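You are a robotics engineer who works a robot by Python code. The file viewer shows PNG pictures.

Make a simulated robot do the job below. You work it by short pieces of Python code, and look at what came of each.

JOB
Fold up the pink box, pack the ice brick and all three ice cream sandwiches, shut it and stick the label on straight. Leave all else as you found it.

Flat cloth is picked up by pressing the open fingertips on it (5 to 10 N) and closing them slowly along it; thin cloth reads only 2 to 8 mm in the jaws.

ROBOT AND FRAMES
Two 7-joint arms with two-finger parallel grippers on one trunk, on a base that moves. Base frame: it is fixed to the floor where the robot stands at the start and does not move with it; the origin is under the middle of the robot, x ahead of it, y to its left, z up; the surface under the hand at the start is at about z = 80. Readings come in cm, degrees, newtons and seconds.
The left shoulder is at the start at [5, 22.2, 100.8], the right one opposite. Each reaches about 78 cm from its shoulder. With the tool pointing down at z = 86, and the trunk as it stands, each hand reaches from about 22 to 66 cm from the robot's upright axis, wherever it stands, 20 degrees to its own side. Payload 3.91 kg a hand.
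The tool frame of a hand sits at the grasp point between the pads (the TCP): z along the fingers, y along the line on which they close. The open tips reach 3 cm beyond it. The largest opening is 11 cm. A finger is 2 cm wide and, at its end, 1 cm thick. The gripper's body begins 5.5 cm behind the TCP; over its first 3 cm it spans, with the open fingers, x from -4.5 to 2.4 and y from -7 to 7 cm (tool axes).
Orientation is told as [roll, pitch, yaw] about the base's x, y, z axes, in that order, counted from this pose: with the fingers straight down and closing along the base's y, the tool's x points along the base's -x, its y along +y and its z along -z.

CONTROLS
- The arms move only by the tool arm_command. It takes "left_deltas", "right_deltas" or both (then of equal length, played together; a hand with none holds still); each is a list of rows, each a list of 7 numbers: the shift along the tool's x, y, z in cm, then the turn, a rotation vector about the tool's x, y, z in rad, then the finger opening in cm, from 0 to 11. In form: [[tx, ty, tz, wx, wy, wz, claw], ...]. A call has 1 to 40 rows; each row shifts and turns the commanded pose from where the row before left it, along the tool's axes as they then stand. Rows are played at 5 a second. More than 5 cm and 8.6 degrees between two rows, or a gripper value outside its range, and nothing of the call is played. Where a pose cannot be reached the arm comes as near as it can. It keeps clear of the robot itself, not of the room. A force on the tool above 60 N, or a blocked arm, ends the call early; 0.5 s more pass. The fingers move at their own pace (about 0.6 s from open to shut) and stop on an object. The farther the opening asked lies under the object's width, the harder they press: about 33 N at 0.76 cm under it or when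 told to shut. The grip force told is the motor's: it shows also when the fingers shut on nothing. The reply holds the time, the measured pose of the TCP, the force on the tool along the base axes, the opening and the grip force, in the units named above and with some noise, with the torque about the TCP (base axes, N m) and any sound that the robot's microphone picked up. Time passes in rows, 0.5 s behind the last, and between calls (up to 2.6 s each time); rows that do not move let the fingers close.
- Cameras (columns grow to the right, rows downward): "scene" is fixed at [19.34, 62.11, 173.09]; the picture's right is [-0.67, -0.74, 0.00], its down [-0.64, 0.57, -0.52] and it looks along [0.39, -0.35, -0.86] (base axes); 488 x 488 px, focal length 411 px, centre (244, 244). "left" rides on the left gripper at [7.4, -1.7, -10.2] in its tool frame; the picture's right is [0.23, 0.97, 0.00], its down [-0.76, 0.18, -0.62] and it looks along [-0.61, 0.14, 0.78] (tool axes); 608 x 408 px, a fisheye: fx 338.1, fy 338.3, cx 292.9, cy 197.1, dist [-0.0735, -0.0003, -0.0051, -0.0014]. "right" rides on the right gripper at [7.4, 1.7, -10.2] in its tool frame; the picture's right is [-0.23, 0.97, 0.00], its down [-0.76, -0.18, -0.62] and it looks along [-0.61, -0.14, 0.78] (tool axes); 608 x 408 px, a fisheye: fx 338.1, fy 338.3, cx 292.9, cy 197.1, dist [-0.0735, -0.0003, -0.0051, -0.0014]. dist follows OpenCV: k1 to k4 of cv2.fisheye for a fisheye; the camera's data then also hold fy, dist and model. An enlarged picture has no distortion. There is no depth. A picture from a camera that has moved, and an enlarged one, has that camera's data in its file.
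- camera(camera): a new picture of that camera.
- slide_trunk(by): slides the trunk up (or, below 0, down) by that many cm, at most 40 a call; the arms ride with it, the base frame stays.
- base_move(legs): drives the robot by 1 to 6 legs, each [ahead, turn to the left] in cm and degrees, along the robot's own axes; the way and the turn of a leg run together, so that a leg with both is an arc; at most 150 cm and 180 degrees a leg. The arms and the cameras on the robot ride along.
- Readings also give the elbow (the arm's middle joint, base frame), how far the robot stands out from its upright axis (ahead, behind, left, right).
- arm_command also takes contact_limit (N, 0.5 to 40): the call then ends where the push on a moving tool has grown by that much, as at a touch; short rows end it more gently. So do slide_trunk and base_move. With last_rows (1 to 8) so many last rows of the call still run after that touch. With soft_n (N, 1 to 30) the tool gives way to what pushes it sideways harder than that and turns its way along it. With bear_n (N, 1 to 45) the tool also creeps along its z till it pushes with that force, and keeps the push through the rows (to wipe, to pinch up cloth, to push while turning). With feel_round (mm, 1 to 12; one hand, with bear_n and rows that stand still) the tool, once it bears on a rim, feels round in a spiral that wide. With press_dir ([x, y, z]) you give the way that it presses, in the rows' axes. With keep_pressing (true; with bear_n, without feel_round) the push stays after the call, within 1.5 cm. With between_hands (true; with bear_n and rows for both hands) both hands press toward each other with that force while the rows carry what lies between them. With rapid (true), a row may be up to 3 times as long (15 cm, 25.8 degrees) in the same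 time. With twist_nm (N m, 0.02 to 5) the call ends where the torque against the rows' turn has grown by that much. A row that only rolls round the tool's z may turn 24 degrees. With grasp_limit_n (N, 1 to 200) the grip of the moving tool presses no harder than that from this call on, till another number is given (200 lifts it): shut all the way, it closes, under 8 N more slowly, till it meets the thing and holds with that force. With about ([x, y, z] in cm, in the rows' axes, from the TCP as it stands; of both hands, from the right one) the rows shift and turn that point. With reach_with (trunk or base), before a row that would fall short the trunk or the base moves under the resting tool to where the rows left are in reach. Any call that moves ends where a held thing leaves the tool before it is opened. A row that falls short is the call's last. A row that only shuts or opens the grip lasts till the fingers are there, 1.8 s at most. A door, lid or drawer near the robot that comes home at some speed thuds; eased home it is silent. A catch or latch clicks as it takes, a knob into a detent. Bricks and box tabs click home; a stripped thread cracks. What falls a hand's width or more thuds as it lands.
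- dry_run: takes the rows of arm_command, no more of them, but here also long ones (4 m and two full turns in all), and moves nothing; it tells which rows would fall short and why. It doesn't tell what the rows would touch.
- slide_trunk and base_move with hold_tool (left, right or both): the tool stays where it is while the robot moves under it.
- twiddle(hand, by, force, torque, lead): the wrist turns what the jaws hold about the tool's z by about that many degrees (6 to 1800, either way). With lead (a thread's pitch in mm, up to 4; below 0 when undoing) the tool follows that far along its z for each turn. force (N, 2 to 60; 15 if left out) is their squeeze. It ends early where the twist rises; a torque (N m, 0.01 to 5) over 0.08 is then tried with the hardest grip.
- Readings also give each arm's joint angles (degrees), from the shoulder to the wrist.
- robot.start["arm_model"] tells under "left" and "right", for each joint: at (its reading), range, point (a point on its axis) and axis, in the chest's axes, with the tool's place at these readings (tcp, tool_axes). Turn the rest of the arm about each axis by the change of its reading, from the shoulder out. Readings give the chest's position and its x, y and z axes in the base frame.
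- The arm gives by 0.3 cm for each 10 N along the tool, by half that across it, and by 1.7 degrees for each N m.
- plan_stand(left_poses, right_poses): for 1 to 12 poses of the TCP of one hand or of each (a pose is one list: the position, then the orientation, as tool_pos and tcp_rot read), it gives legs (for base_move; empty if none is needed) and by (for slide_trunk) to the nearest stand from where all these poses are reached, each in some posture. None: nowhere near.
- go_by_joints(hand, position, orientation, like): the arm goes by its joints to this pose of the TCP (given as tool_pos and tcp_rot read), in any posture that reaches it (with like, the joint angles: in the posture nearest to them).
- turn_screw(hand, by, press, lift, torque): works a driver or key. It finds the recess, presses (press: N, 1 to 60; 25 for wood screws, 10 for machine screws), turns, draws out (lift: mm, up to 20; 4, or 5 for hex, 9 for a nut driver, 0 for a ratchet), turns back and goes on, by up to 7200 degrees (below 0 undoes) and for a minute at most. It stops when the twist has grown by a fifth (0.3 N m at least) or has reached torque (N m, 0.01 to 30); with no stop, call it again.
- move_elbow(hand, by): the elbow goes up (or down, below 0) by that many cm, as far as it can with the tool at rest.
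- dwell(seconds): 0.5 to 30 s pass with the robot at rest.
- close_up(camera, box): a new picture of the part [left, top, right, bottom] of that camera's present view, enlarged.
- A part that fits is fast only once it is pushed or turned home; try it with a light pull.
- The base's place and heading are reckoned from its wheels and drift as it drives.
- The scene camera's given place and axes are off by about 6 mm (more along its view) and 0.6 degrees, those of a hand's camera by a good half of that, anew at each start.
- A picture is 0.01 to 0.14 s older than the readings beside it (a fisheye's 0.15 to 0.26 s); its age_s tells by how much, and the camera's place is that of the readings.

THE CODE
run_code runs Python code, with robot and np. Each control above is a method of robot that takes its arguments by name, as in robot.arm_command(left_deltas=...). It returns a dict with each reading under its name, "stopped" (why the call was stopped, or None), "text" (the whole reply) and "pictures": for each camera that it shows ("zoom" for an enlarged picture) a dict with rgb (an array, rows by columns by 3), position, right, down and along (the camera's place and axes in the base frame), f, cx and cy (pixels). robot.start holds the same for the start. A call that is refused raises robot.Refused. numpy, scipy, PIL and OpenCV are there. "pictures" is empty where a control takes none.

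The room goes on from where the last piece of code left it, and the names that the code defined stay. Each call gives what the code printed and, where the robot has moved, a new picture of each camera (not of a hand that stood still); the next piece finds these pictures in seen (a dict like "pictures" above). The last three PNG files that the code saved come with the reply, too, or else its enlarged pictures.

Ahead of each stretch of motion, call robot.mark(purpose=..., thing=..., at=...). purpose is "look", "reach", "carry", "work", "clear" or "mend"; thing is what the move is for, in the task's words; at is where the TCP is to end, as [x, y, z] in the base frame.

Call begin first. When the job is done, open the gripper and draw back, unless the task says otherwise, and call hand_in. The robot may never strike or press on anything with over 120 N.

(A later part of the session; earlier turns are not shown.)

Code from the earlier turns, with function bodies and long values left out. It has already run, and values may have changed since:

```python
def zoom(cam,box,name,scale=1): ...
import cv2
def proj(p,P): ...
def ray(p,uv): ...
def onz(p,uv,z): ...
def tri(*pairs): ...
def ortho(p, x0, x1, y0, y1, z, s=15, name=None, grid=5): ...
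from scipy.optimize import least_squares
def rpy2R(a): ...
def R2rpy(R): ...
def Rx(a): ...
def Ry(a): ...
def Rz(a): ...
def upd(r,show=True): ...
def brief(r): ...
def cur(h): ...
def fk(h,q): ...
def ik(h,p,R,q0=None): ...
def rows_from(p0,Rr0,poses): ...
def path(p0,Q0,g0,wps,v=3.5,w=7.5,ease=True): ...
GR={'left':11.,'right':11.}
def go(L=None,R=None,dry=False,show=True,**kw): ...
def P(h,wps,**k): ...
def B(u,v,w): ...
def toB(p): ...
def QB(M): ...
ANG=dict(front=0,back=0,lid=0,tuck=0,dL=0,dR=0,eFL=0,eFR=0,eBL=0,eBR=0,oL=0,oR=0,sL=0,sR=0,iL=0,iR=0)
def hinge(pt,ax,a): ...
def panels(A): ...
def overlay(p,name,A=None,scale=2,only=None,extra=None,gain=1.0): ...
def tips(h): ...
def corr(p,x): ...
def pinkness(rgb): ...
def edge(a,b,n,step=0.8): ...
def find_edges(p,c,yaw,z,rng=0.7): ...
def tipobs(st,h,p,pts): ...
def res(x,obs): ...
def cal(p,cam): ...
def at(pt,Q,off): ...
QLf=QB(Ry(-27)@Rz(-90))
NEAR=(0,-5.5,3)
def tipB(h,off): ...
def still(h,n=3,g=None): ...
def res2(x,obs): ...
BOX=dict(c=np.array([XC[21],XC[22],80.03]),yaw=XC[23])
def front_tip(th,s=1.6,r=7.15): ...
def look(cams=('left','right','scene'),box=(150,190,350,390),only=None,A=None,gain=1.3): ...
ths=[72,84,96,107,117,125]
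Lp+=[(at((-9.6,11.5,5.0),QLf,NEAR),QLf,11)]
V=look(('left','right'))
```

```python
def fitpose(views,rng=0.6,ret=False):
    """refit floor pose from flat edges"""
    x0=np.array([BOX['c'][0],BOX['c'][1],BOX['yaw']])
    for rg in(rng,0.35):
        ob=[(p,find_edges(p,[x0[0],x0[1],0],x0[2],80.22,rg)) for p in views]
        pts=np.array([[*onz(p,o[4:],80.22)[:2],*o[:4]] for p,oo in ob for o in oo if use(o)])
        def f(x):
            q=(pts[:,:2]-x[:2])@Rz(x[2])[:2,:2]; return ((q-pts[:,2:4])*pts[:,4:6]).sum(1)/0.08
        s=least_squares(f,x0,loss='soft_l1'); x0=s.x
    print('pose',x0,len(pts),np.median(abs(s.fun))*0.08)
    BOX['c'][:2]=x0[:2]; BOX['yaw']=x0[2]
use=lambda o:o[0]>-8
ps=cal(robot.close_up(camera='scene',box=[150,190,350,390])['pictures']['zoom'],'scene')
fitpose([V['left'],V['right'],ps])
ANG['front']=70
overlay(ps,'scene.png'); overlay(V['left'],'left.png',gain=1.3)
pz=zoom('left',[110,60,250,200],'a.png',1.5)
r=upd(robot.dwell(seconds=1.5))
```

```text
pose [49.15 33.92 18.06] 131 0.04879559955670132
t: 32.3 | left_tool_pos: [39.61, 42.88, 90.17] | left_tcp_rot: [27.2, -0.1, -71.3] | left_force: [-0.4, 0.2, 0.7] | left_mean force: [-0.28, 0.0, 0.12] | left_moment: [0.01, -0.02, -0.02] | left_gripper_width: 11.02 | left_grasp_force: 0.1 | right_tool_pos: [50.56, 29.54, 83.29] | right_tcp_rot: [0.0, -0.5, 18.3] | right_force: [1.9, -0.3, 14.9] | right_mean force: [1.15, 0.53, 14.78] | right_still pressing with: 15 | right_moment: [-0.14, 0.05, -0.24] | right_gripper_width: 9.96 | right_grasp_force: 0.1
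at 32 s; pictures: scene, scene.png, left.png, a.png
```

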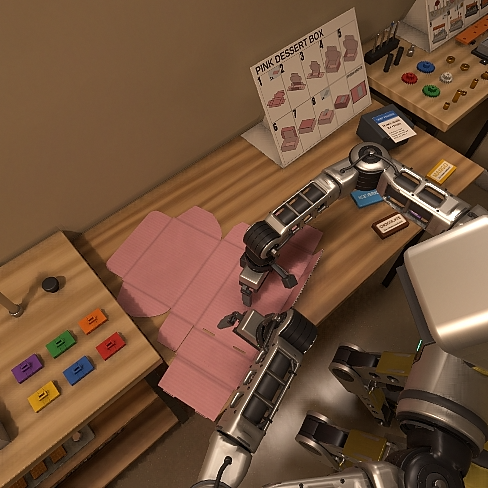

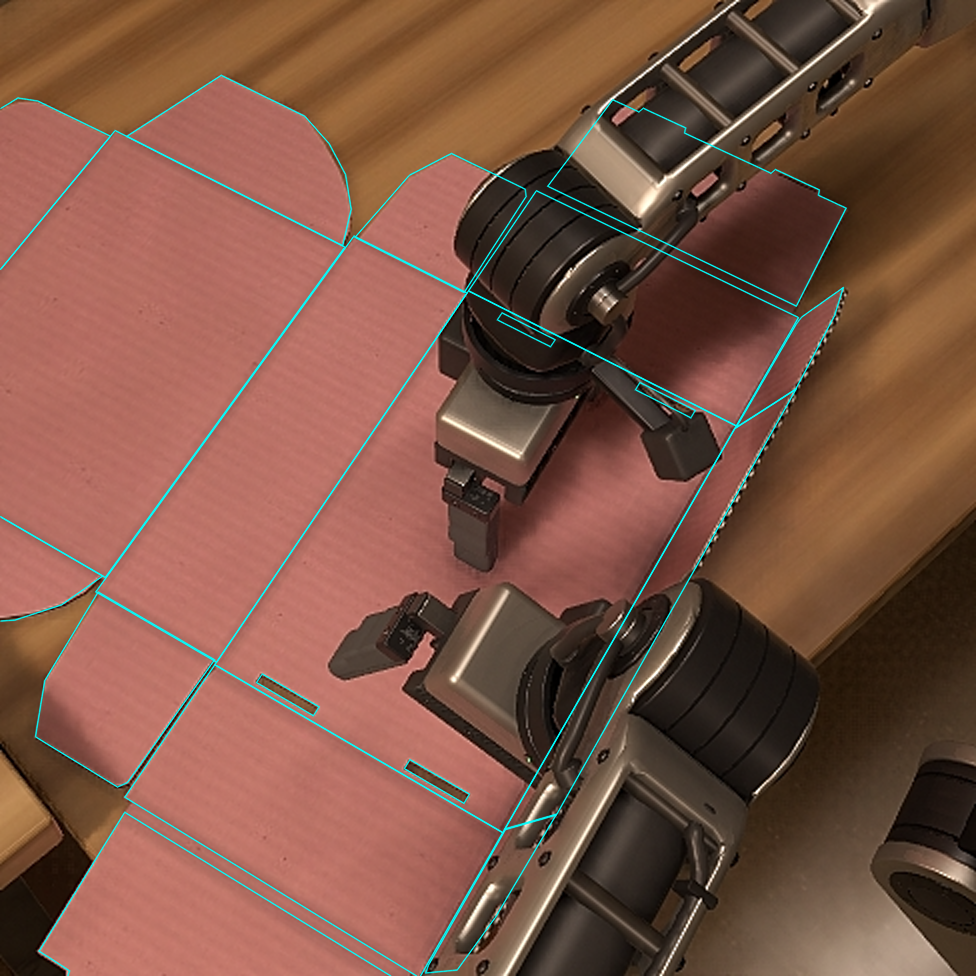

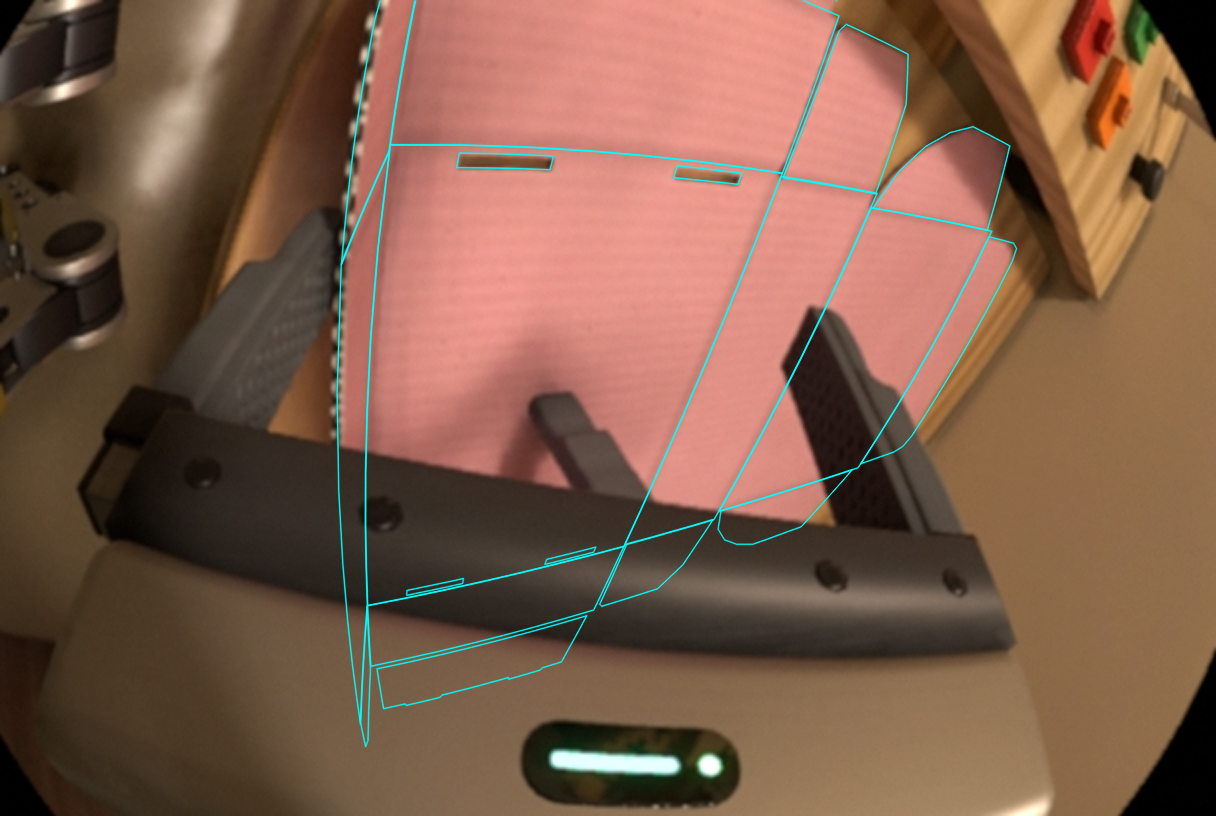

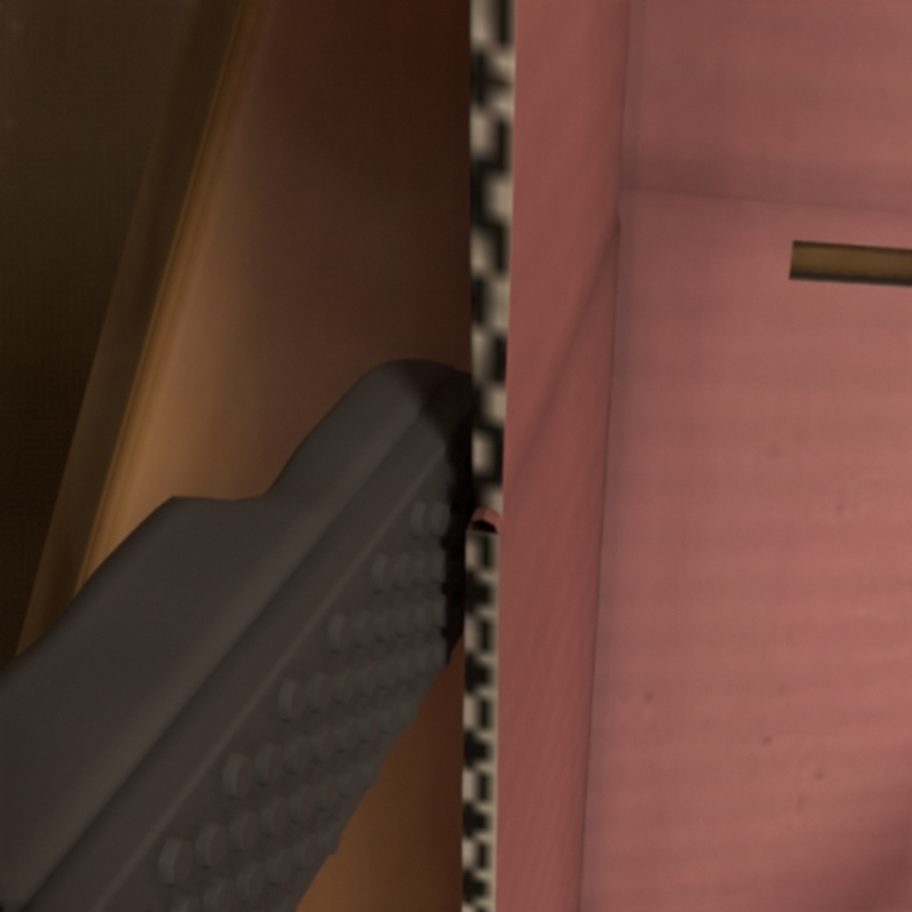

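```python
QR=QB(np.eye(3)); QLf=QB(Ry(-27)@Rz(-90))
def hold(h,pt,Q,g,n=15,pre=None,lim=4):
    if pre: go(**{h[0].upper():P(h,pre)},show=False)
    go(**{h[0].upper():P(h,[(at((pt[0],pt[1],pt[2]-0.7),Q,(0,0,3)),Q,g,4)])},contact_limit=lim,show=False)
    r=upd(robot.arm_command(**{h+'_deltas':still(h,3)},bear_n=n,keep_pressing=True)); print(h,'tip',tipB(h,(0,0,3)))
robot.mark(purpose='work',thing='pink box (hold its floor down)',at=[float(x) for x in at((3,-4.7,0.2),QR,(0,0,3))])
hold('right',(3,-4.7,0.2),QR,10,pre=[(at((0,-4.7,1.3),QR,(0,0,3)),QR,10,1),(at((3,-4.7,1.1),QR,(0,0,3)),QR,10,2)])
robot.mark(purpose='work',thing='pink box front wall',at=[float(x) for x in at((-2.6,10,0.6),QLf,NEAR)])
def ft(t,v=10): q=front_tip(t); return (q[0],v,q[2])
Lp=[(at(ft(t),QLf,NEAR),QLf,11) for t in (88,104,120,136,150,160)]
go(L=Lp,show=False)
Lp=[(at(p,QLf,NEAR),QLf,11) for p in((-2.65,10,1.4),(-2.6,10,0.8),(-2.6,10,0.3))]
r=go(L=Lp,contact_limit=8)
print(tipB('left',NEAR))
r=upd(robot.dwell(seconds=2.5))
ANG['front']=176
V=look(('left','right'))
```

```text
t: 35.4 | left_tool_pos: [39.54, 42.84, 90.12] | left_tcp_rot: [27.1, 0.0, -71.4] | left_force: [0.2, -0.2, -0.3] | left_mean force: [-0.02, -0.13, -0.3] | left_moment: [0.03, -0.03, 0.02] | left_gripper_width: 11.02 | left_grasp_force: 0.1 | right_tool_pos: [53.31, 30.36, 83.27] | right_tcp_rot: [0.0, -0.2, 18.4] | right_force: [-1.1, -2.9, 15.0] | right_mean force: [-1.17, -3.13, 12.93] | right_still pressing with: 15 | right_moment: [-0.06, 0.05, 0.02] | right_gripper_width: 9.97 | right_grasp_force: 0.1 | right joints allow a turn about the tool's z of: [280.0, -50.0]
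right tip [ 2.86 -4.67  0.24]
t: 38.5 | left_tool_pos: [46.91, 43.44, 88.01] | left_tcp_rot: [25.7, -0.7, -72.0] | left_force: [-3.4, -1.9, 5.3] | left_moment: [-0.12, 0.34, 0.02] | left_gripper_width: 10.99 | left_grasp_force: 0.1 | right_tool_pos: [53.32, 30.37, 83.27] | right_tcp_rot: [0.0, -0.2, 18.4] | right_force: [0.0, -2.0, 15.9] | right_still pressing with: 15 | right_moment: [-0.11, 0.04, -0.01] | right_gripper_width: 9.94 | right_grasp_force: 0.1 | left joints allow a turn about the tool's z of: [170.0, -210.0] | stopped in row 1 (left hand): the force on the tool changed by as much as was asked; the commanded pose now lies on the row's line, as far along as the tool got
[-2.84  9.69  2.89]
t: 41.0 | left_tool_pos: [46.64, 43.39, 88.08] | left_tcp_rot: [26.5, -0.4, -72.0] | left_force: [-0.9, -4.4, 7.4] | left_mean force: [-1.85, -2.82, 7.21] | left_moment: [-0.21, 0.37, 0.02] | left_gripper_width: 10.98 | left_grasp_force: 0.1 | right_tool_pos: [53.32, 30.38, 83.27] | right_tcp_rot: [0.0, -0.2, 18.4] | right_force: [-0.9, -2.0, 15.5] | right_mean force: [-0.95, -2.0, 15.67] | right_still pressing with: 15 | right_moment: [-0.12, 0.06, -0.05] | right_gripper_width: 9.94 | right_grasp_force: 0.1
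at 41 s; pictures: scene, right, left, left.png, right.png
```

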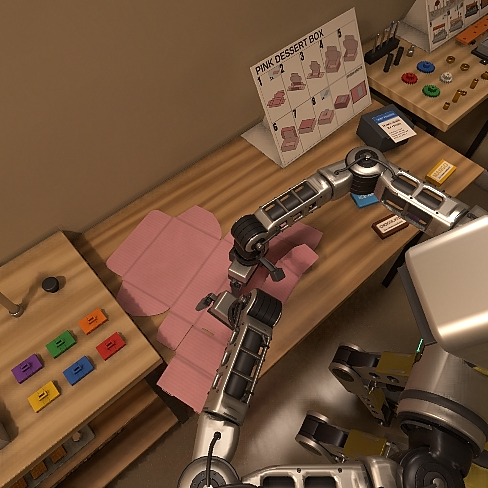

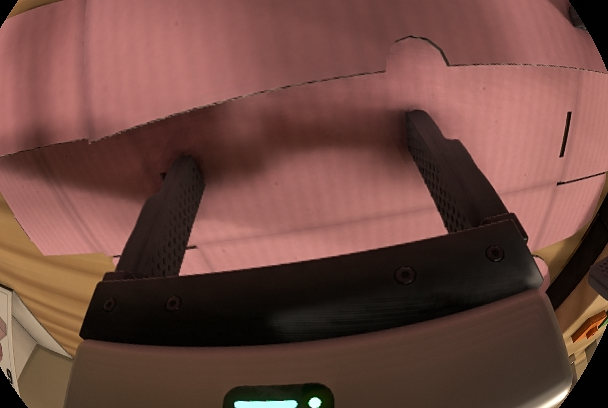

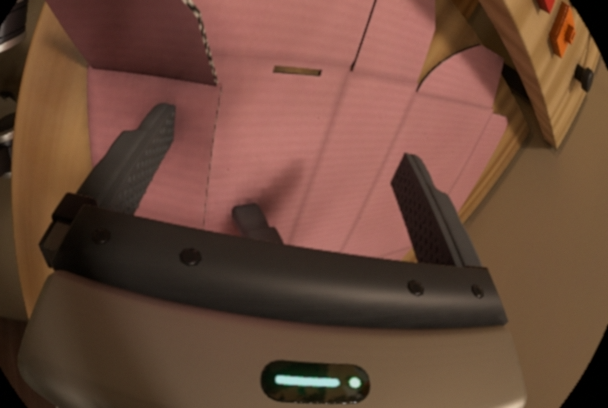

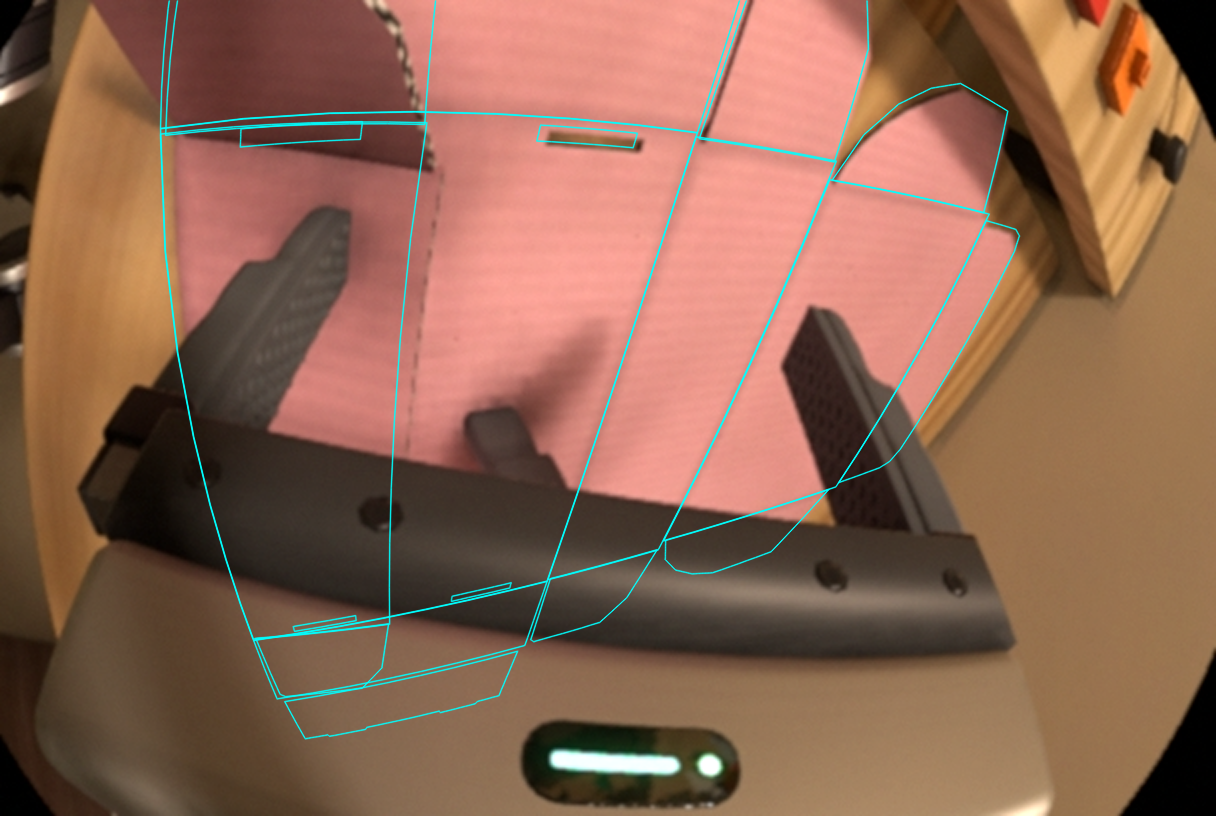

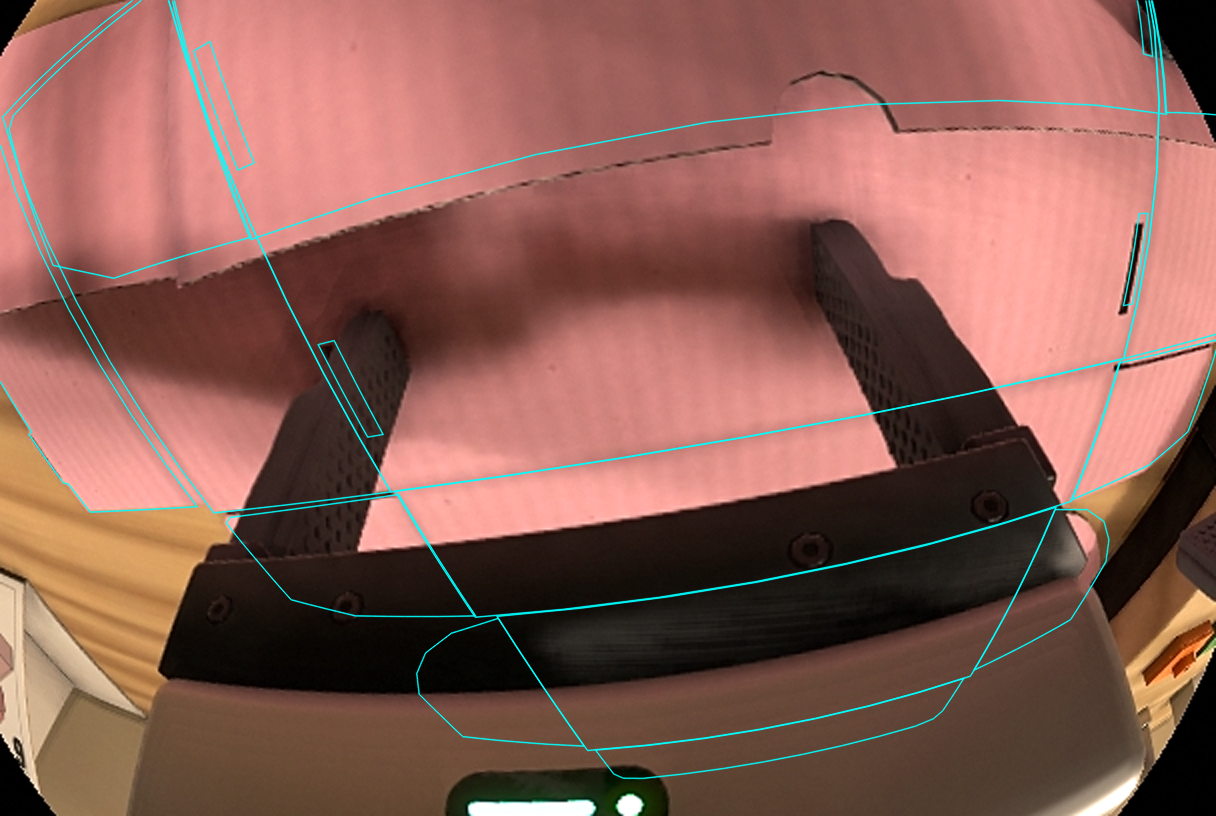

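```python
fitpose([V['left'],V['right']]) if False else None
ANG['front']=152
ps=cal(robot.close_up(camera='scene',box=[140,270,280,410])['pictures']['zoom'],'scene'); overlay(ps,'scene.png',only=['base','eFL','front','oL'])
pz=zoom('left',[20,0,260,140],'a.png',1.5)
pz2=zoom('right',[500,0,608,110],'b.png',1.3)
```

```text
at 41 s; pictures: scene.png, a.png, b.png
```

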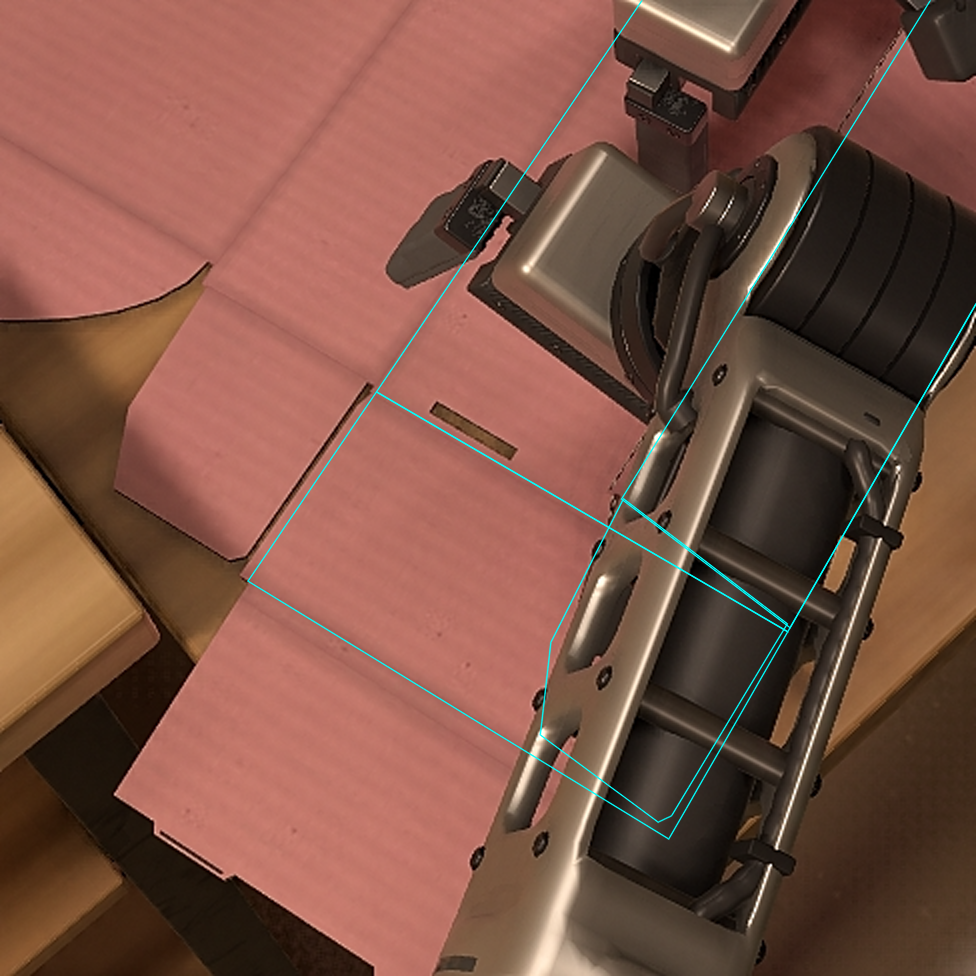

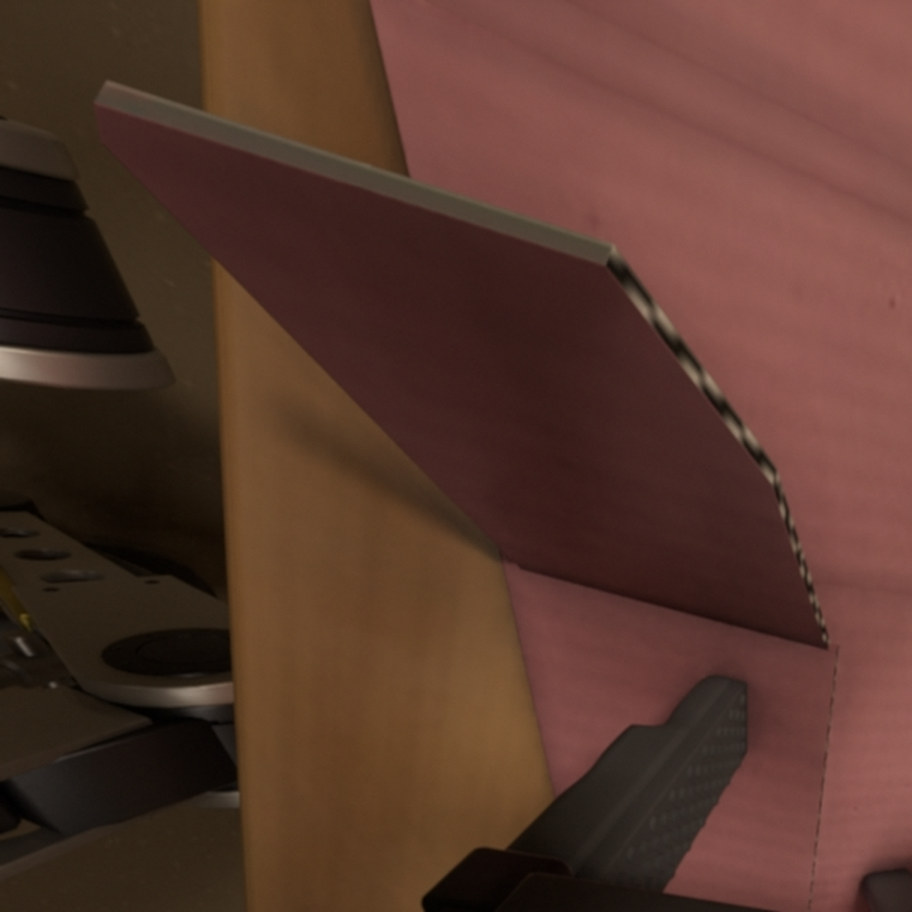

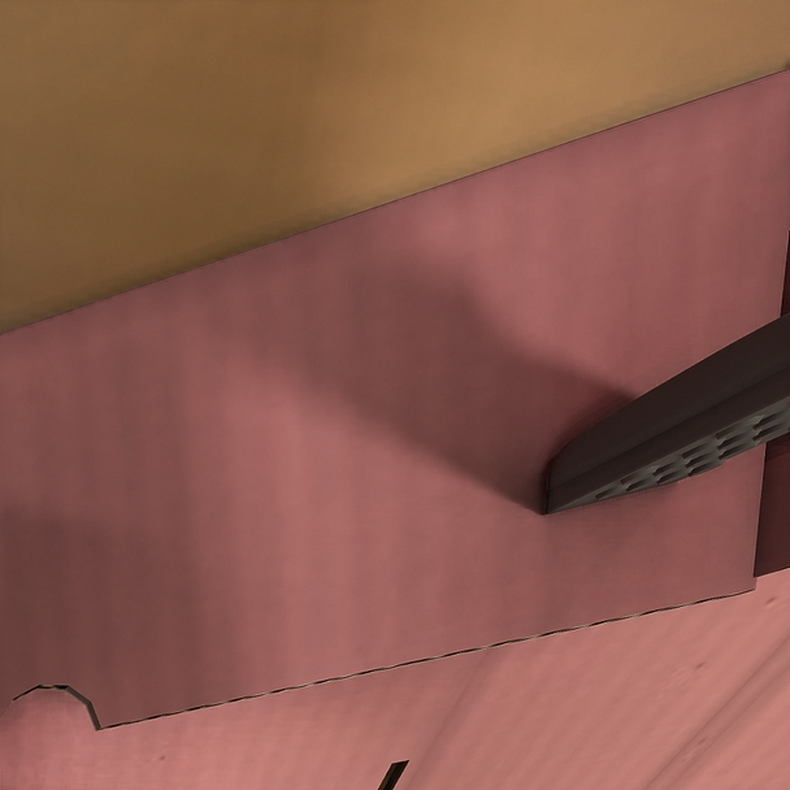

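```python
Lp=[(at(ft(t,9.6),QLf,NEAR),QLf,11) for t in (140,127,113,99,86,74,63)]
Lp+=[(at((-11.6,9.6,4.9),QLf,NEAR),QLf,11)]
r=go(L=Lp+[Lp[-1]]*2)
print(tipB('left',NEAR))
ANG['front']=75
V=look(('left','scene'))
```

```text
t: 43.2 | left_tool_pos: [38.69, 40.62, 89.67] | left_tcp_rot: [27.6, 0.2, -72.0] | left_force: [-0.4, 0.0, 0.3] | left_mean force: [-0.25, -0.14, 0.03] | left_moment: [-0.02, -0.01, -0.02] | left_gripper_width: 11.01 | left_grasp_force: 0.0 | right_tool_pos: [53.33, 30.38, 83.27] | right_tcp_rot: [0.0, -0.1, 18.4] | right_force: [-1.6, -3.0, 14.0] | right_mean force: [-1.08, -2.66, 14.91] | right_still pressing with: 15 | right_moment: [-0.13, 0.06, -0.05] | right_gripper_width: 9.94 | right_grasp_force: 0.1 | left joints allow a turn about the tool's z of: [190.0, -180.0]
[-11.36   9.64   4.43]
at 43 s; pictures: scene, left, left.png, scene.png
```

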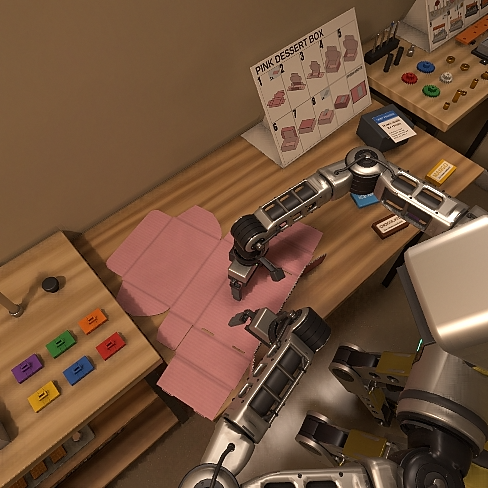

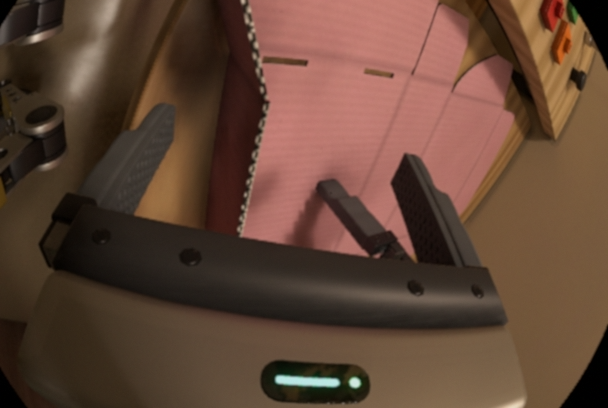

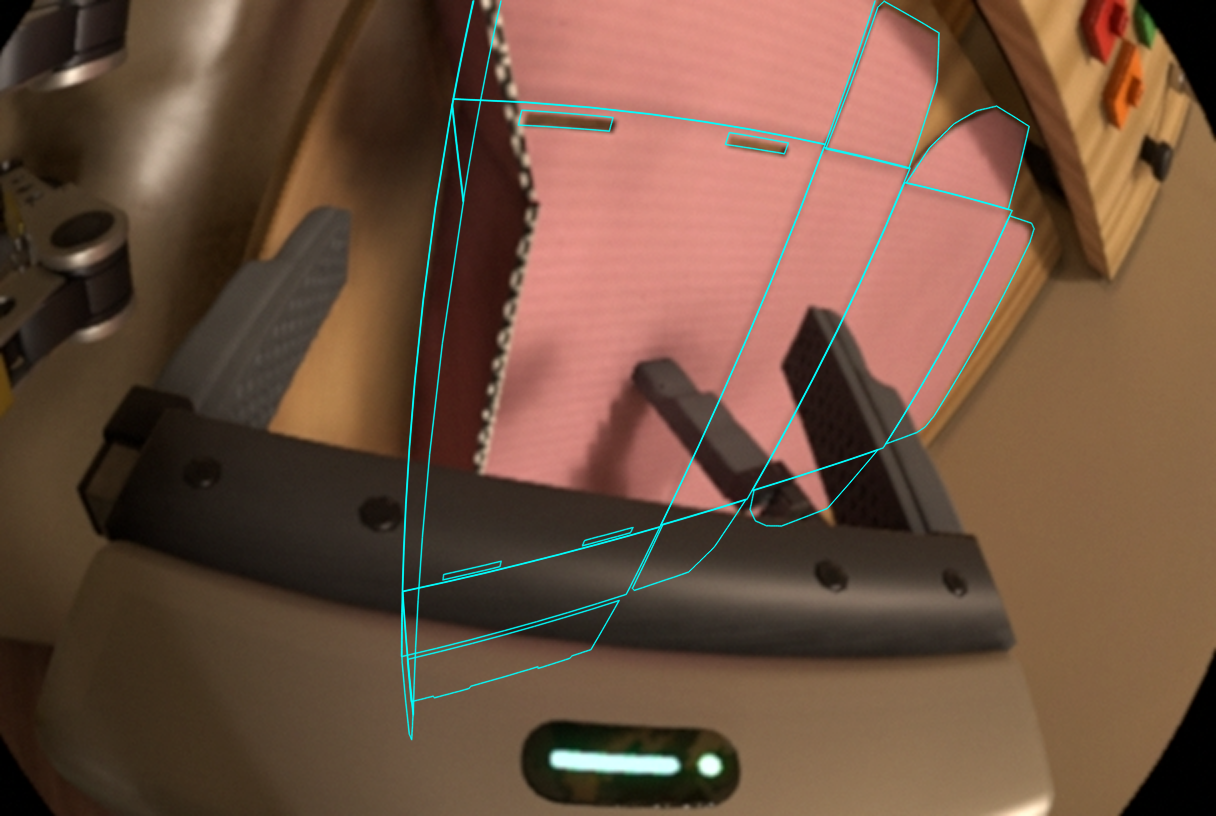

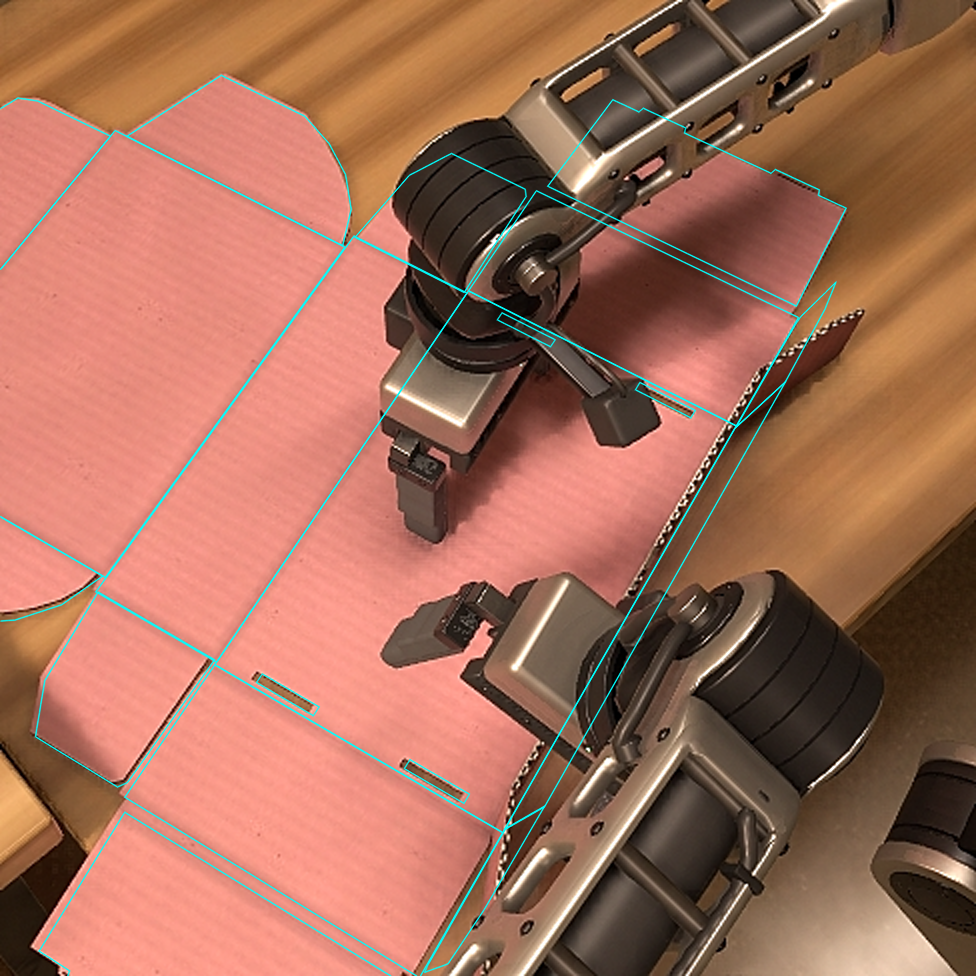

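```python
def fitang(names,obs):
    """obs: (view,pixel,panel,vertex) or (view,pixel,panel,(i,j)) for a point on an edge"""
    def f(x):
        A=dict(ANG); A.update(zip(names,x)); pn=panels(A); r=[]
        for p,uv,n,i in obs:
            o,d=ray(p,uv)
            if isinstance(i,tuple):
                a,b=B(*pn[n][i[0]]),B(*pn[n][i[1]]); m=np.cross(d,b-a); r.append((a-o)@m/np.linalg.norm(m))
            else:
                e=B(*pn[n][i])-o; r+=list(e-d*(e@d))
        return np.array(r)
    s=least_squares(f,[ANG[n] for n in names]); ANG.update(zip(names,s.x)); print(dict(zip(names,s.x.round(1))),'res',abs(s.fun).max().round(2))
fitpose([V['left'],V['scene']])
ANG.update(front=90,eFL=-25,eFR=-25)
fitang(['front','eFL','eFR'],[(V['left'],(538/2,203/2),'front',1),(V['left'],(488/2,470/2),'front',(1,2)),(V['left'],(492/2,5/2),'eFL',(4,5)),(V['scene'],(762/2,367/2),'front',2),(V['scene'],(862/2,311/2),'eFR',3)])
def hand_boxes(h,g):
    s=-1 if h=='left' else 1; o={}
    for n,t in(('+',1),('-',-1)):
        yy=lambda a,b:sorted([t*(g/2+a),t*(g/2+b)])
        o['tip'+n]=([-1,1],yy(0,1.0),[0.7,3]); o['fing'+n]=([-1,1],yy(0,1.5),[-4.2,0.7]); o['knuck'+n]=([-1.3,1.3],yy(0,1.7),[-7,-4.2])
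    o['body']=([-2.4,2.4],[-5.2,5.2],[-10.5,-5.5]); o['bump']=([-4.5,-2.4],[-3,3],[-10.5,-5.5])
    o['wrist']=([-3.6,3.6],[-3.6,3.6],[-16,-10.5]); o['j6']=([-4.3,4.3],[-4.3,4.3],[-23.3,-16])
    o['cam']=([6.3,9.8],[s*1.8-1.8,s*1.8+1.8],[-13,-9.2]); o['camarm']=([3,7],[s*1.2-1,s*1.2+1],[-14.5,-11.5])
    return {k:np.array(v,float) for k,v in o.items()}
def sdf(bx,q):
    c=bx.mean(1); e=(bx[:,1]-bx[:,0])/2; d=abs(q-c)-e
    return np.linalg.norm(np.maximum(d,0),axis=1)+np.minimum(d.max(1),0)
from matplotlib.path import Path as MP
```

```text
pose [49.31 33.97 17.55] 92 0.047317091142851986
{'front': np.float64(85.6), 'eFL': np.float64(-23.9), 'eFR': np.float64(-22.6)} res 0.13
Traceback (most recent call last):
  File "code29", line 29, in <module>
    from matplotlib.path import Path as MP
ModuleNotFoundError: No module named 'matplotlib'
at 43 s; pictures: none, as the robot has not moved
```

```python
_flat=panels({k:0 for k in ANG}); _samp={}
for n,q in _flat.items():
    if n.startswith('slot'): continue
    poly=q[:,:2].astype(np.float32); lo,hi=poly.min(0),poly.max(0); pts=[]
    for a in np.arange(lo[0],hi[0],0.5):
        for b in np.arange(lo[1],hi[1],0.5):
            if cv2.pointPolygonTest(poly,(float(a),float(b)),False)>0: pts.append((a,b))
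    for i in range(len(poly)):
        a,b=poly[i],poly[(i+1)%len(poly)]; pts+=[a+(b-a)*t for t in np.linspace(0,1,int(np.linalg.norm(b-a)/0.3)+2)]
    pts=np.array(pts,float); _samp[n]=np.c_[pts,np.ones(len(pts))]@np.linalg.pinv(np.c_[q[:,:2],np.ones(len(q))])
def clear(h,pose,A=None,thr=0.5,other=None,table=True):
    p,Q,g=pose; pn=panels(A or ANG); hb=hand_boxes(h,g); out=[]; Rb=Rz(BOX['yaw'])
    for n,Wt in _samp.items():
        q=((Wt@pn[n])@Rb.T+BOX['c']-p)@Q
        for k,bx in hb.items():
            d=sdf(bx,q).min()
            if d<thr: out.append('%s/%s %.2f'%(k,n,d))
    for k,bx in hb.items():
        c=np.array([[x,y,z] for x in bx[0] for y in bx[1] for z in bx[2]])@Q.T+p
        if table and c[:,2].min()-80<thr: out.append('%s/TABLE %.2f'%(k,c[:,2].min()-80))
    if other is not None:
        p2,Q2,g2=other; hb2=hand_boxes('left' if h=='right' else 'right',g2); best=(99,)
        for k,bx in hb.items():
            c=np.array([[x,y,z] for x in np.linspace(*bx[0],4) for y in np.linspace(*bx[1],4) for z in np.linspace(*bx[2],4)])@Q.T+p
            for k2,b2 in hb2.items(): best=min(best,(sdf(b2,(c-p2)@Q2).min(),k,k2))
        if best[0]<3: out.append('HANDS %.1f %s %s'%best)
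    return out
def now(h): return (*cur(h),GR[h])
def check(h,poses,As=None,other='now',thr=0.5):
    o=now('left' if h=='right' else 'right') if isinstance(other,str) else other
    for i,ps in enumerate(poses):
        A=dict(ANG); 
        if As: A.update(As[i])
        print(i,toB(ps[0]).round(1),round(ps[2],1),As[i] if As else '',clear(h,ps,A,thr,o[i] if isinstance(o,list) else o))
def ear_finger(phi,r=5.0,t=1.5,wd=2.0,gap=0.15):
    """centre (du,dv) from the hinge of a finger t (along u) by wd (along v) that touches a front-left ear at angle phi"""
    f=np.radians(phi); e=np.array([np.sin(f),np.cos(f)]); n=np.array([-np.cos(f),np.sin(f)])
    k=abs(n[0])*t/2+abs(n[1])*wd/2+gap
    return e*r+n*k
QLv=QB(Rz(-90))
def earFL_pose(phi,g,w=2.6):
    c=np.array([-8.2,11.95])+ear_finger(phi)
    return (at((c[0],c[1],w),QLv,(0,g/2+0.75,3)),QLv,g)
phis=[-20,0,20,40,60,80,98,114,128,140,150]
gs=[4.6]*7+[4.6,4.2,3.6,2.8]
p0=earFL_pose(-32,4.6); 
Lapp=P('left',[(at((-9,13,8.8),QB(Ry(-12)@Rz(-90)),(0,4.2,3)),QB(Ry(-12)@Rz(-90)),7,3),(p0[0]+[0,0,5.6]+Rz(BOX['yaw'])@[-0.6,0,0],QLv,4.6,3),(p0[0]+Rz(BOX['yaw'])@[-0.4,0,0],QLv,4.6,2)])
Lf=[earFL_pose(f,g) for f,g in zip(phis,gs)]
check('left',Lapp); check('left',Lf,[dict(eFL=f) for f in phis])
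r=go(L=Lapp+Lf,dry=True)
```

```text
0 [-10.   10.7  10. ] 9.7  []
1 [-11.9  11.8  10.5] 8.3  []
2 [-13.7  13.   10.9] 7.0  []
3 [-14.4  13.8  11. ] 6.2  []
4 [-15.   14.7  11.1] 5.4  []
5 [-15.6  15.5  11.2] 4.6  []
6 [-15.5  15.5   8.4] 4.6  []
7 [-15.4  15.5   5.6] 4.6  []
0 [-14.1  16.2   5.6] 4.6 {'eFL': -20} ['fing+/eFL -0.08']
1 [-12.1  16.9   5.6] 4.6 {'eFL': 0} ['tip+/eFL 0.50', 'fing+/eFL -0.16']
2 [-10.7  17.1   5.6] 4.6 {'eFL': 20} ['fing+/eFL -0.11']
3 [-9.1 16.7  5.6] 4.6 {'eFL': 40} ['tip+/eFL 0.41', 'fing+/eFL -0.02']
4 [-7.6 15.7  5.6] 4.6 {'eFL': 60} ['tip+/eFL 0.38', 'fing+/eFL 0.07']
5 [-6.5 14.1  5.6] 4.6 {'eFL': 80} ['tip+/eFL 0.25', 'fing+/eFL 0.12']
6 [-6.1 12.5  5.6] 4.6 {'eFL': 98} ['tip-/front 0.06', 'fing-/front -0.12', 'tip+/eFL 0.16', 'fing+/eFL 0.18', 'tip-/eFL 0.07', 'fing-/eFL -0.12']
7 [-6.1 11.2  5.6] 4.6 {'eFL': 114} ['tip-/front 0.06', 'fing-/front -0.12', 'tip+/eFL 0.24', 'fing+/eFL 0.25', 'tip-/eFL 0.07', 'fing-/eFL -0.12']
8 [-6.2 10.   5.6] 4.2 {'eFL': 128} ['tip-/front -0.01', 'fing-/front -0.20', 'tip+/eFL 0.14', 'fing+/eFL 0.29']
9 [-6.5  9.   5.6] 3.6 {'eFL': 140} ['tip-/front -0.07', 'fing-/front -0.26', 'tip+/eFL 0.26', 'fing+/eFL 0.30']
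10 [-6.7  8.3  5.6] 2.8 {'eFL': 150} ['tip-/front -0.19', 'fing-/front -0.42', 'tip+/eFL 0.15', 'fing+/eFL 0.30']
dry: every row is in reach
at 43 s; pictures: scene
```

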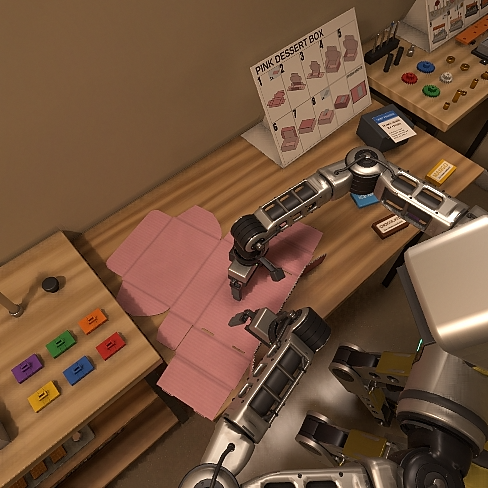

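```python
gs=[5.4]*8+[4.9,3.9,2.8]
Lf=[earFL_pose(f,g) for f,g in zip(phis,gs)]
p0=earFL_pose(-32,5.4)
Lapp=P('left',[(at((-9,13,8.8),QB(Ry(-12)@Rz(-90)),(0,4.2,3)),QB(Ry(-12)@Rz(-90)),7,3),(p0[0]+[0,0,5.6]+Rz(BOX['yaw'])@[-0.6,0,0],QLv,5.4,2),(p0[0]+Rz(BOX['yaw'])@[-0.4,0,0],QLv,5.4,2)])
robot.mark(purpose='reach',thing='pink box left front ear',at=[float(x) for x in Lapp[-1][0]])
go(L=Lapp,show=False)
robot.mark(purpose='work',thing='pink box left front ear',at=[float(x) for x in Lf[-1][0]])
r=go(L=Lf,contact_limit=8)
r=upd(robot.dwell(seconds=2.0))
ANG.update(eFL=150,front=90)
V=look(('left','right'))
```

```text
t: 48.8 | left_tool_pos: [35.44, 47.09, 85.54] | left_tcp_rot: [-0.1, 0.4, -72.4] | left_force: [-0.7, 1.3, 0.1] | left_moment: [0.05, -0.03, 0.05] | left_gripper_width: 5.4 | left_grasp_force: 0.2 | right_tool_pos: [53.46, 30.42, 83.25] | right_tcp_rot: [0.0, -0.3, 18.1] | right_force: [0.6, -2.7, 15.3] | right_still pressing with: 15 | right_moment: [-0.08, 0.01, -0.13] | right_gripper_width: 9.95 | right_grasp_force: 0.0 | left joints allow a turn about the tool's z of: [150.0, -190.0] | stopped in row 5 (left hand): the force on the tool changed by as much as was asked; the commanded pose now lies on the row's line, as far along as the tool got
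t: 50.8 | left_tool_pos: [35.39, 47.08, 85.52] | left_tcp_rot: [0.1, -0.2, -72.4] | left_force: [-0.9, 0.3, -0.7] | left_mean force: [-1.24, 0.14, -0.37] | left_moment: [-0.01, -0.04, 0.02] | left_gripper_width: 5.37 | left_grasp_force: 0.1 | right_tool_pos: [53.45, 30.42, 83.25] | right_tcp_rot: [0.0, -0.3, 18.1] | right_force: [0.7, -2.3, 13.8] | right_mean force: [1.09, -2.53, 14.92] | right_still pressing with: 15 | right_moment: [-0.09, 0.01, -0.15] | right_gripper_width: 9.95 | right_grasp_force: 0.0
at 51 s; pictures: scene, left, left.png, right.png
```

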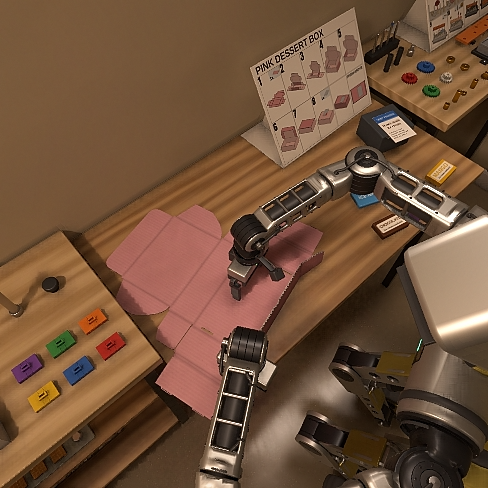

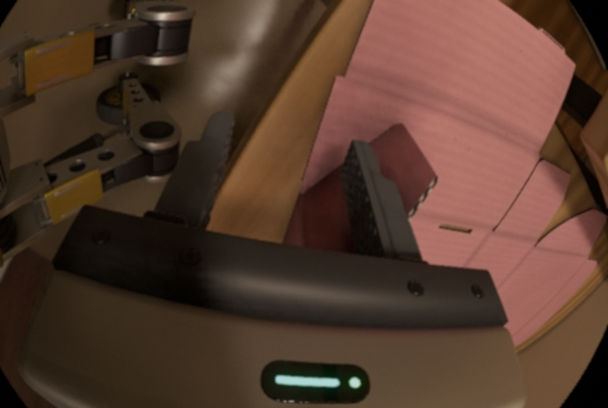

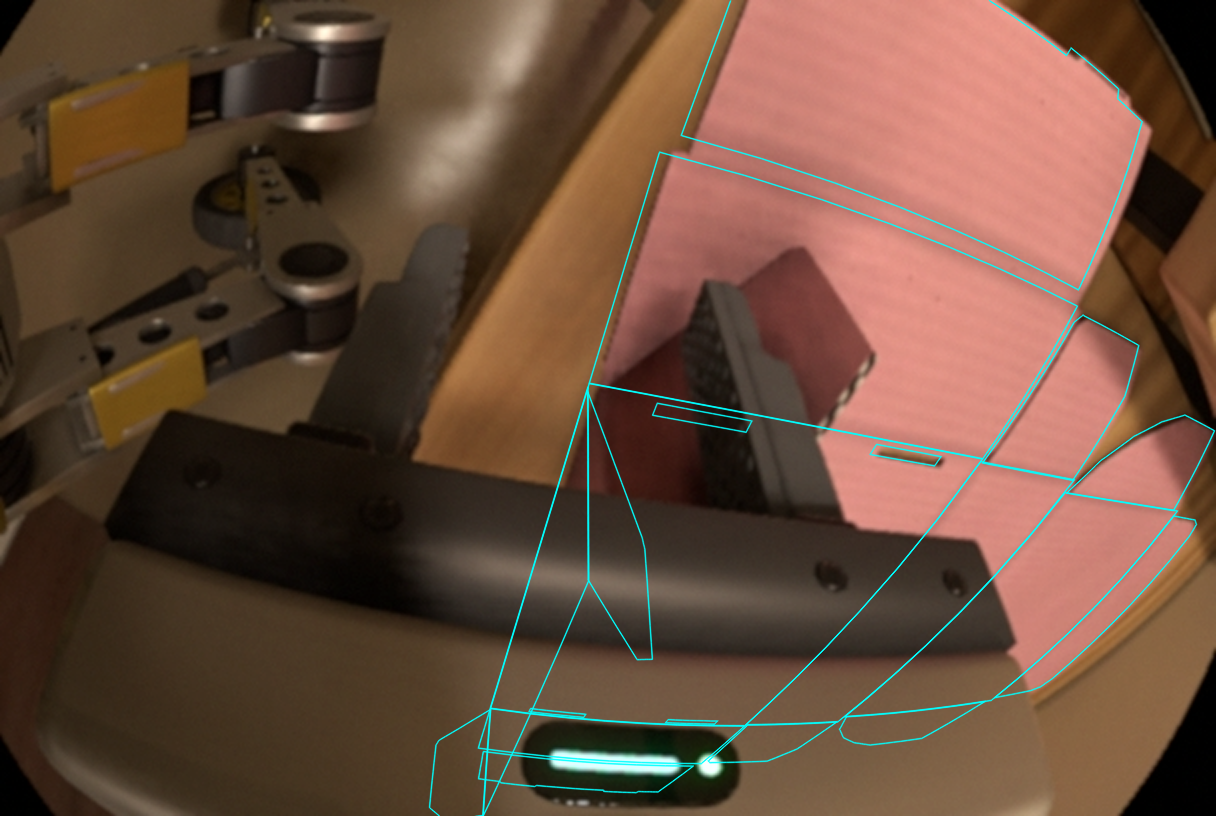

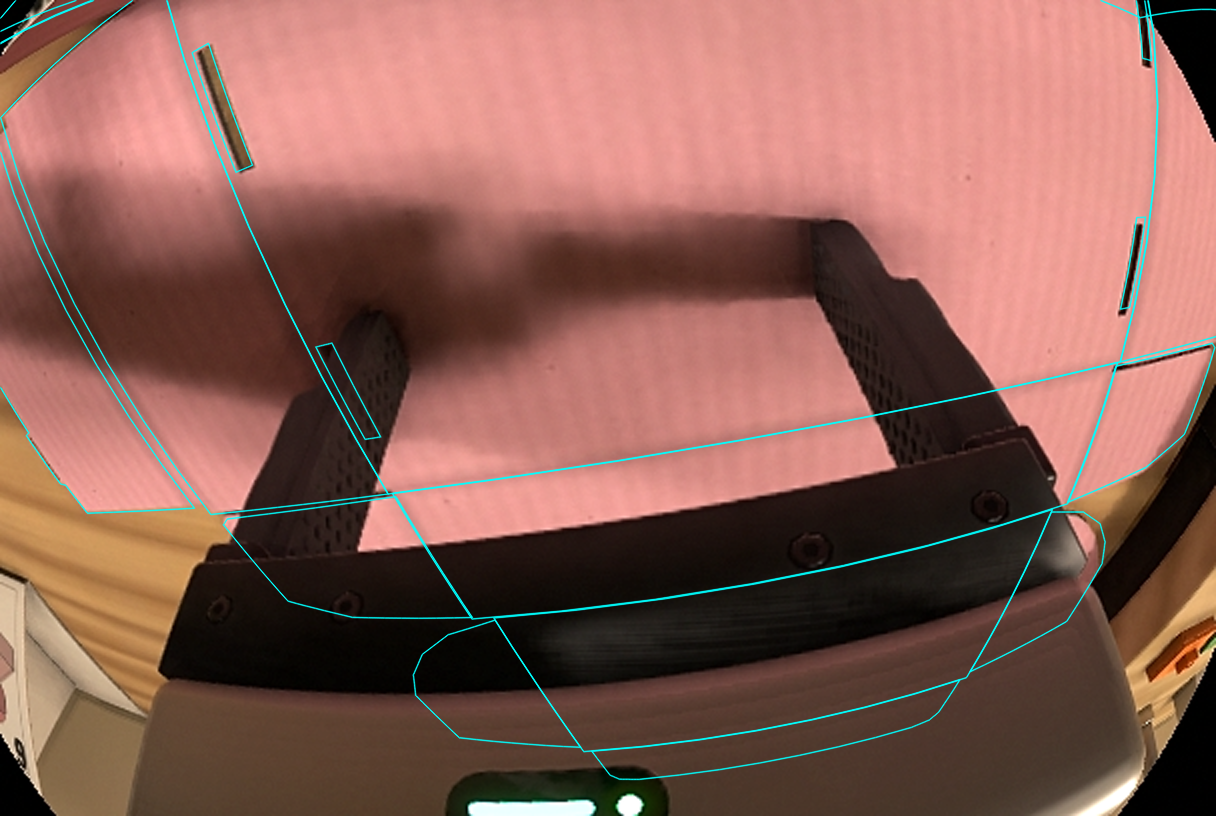

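```python
V.update(look(('scene',)))
fitpose([V['left'],V['scene'],V['right']])
ANG.update(eFL=45,front=90)
fitang(['front','eFL'],[(V['left'],(874/2,354/2),'eFL',3),(V['left'],(802/2,247/2),'eFL',2),(V['left'],(820/2,432/2),'eFL',4)])
overlay(V['left'],'left.png',gain=1.3); overlay(V['scene'],'scene.png')
pz=zoom('left',[250,100,460,260],'a.png',1.5)
print(toB(cur('left')[0]),clear('left',now('left')))
```

```text
pose [49.48 34.05 17.04] 112 0.019885396480269435
{'front': np.float64(98.0), 'eFL': np.float64(33.6)} res 0.3
[-9.65 16.59  5.49] []
at 51 s; pictures: left.png, scene.png, a.png
```

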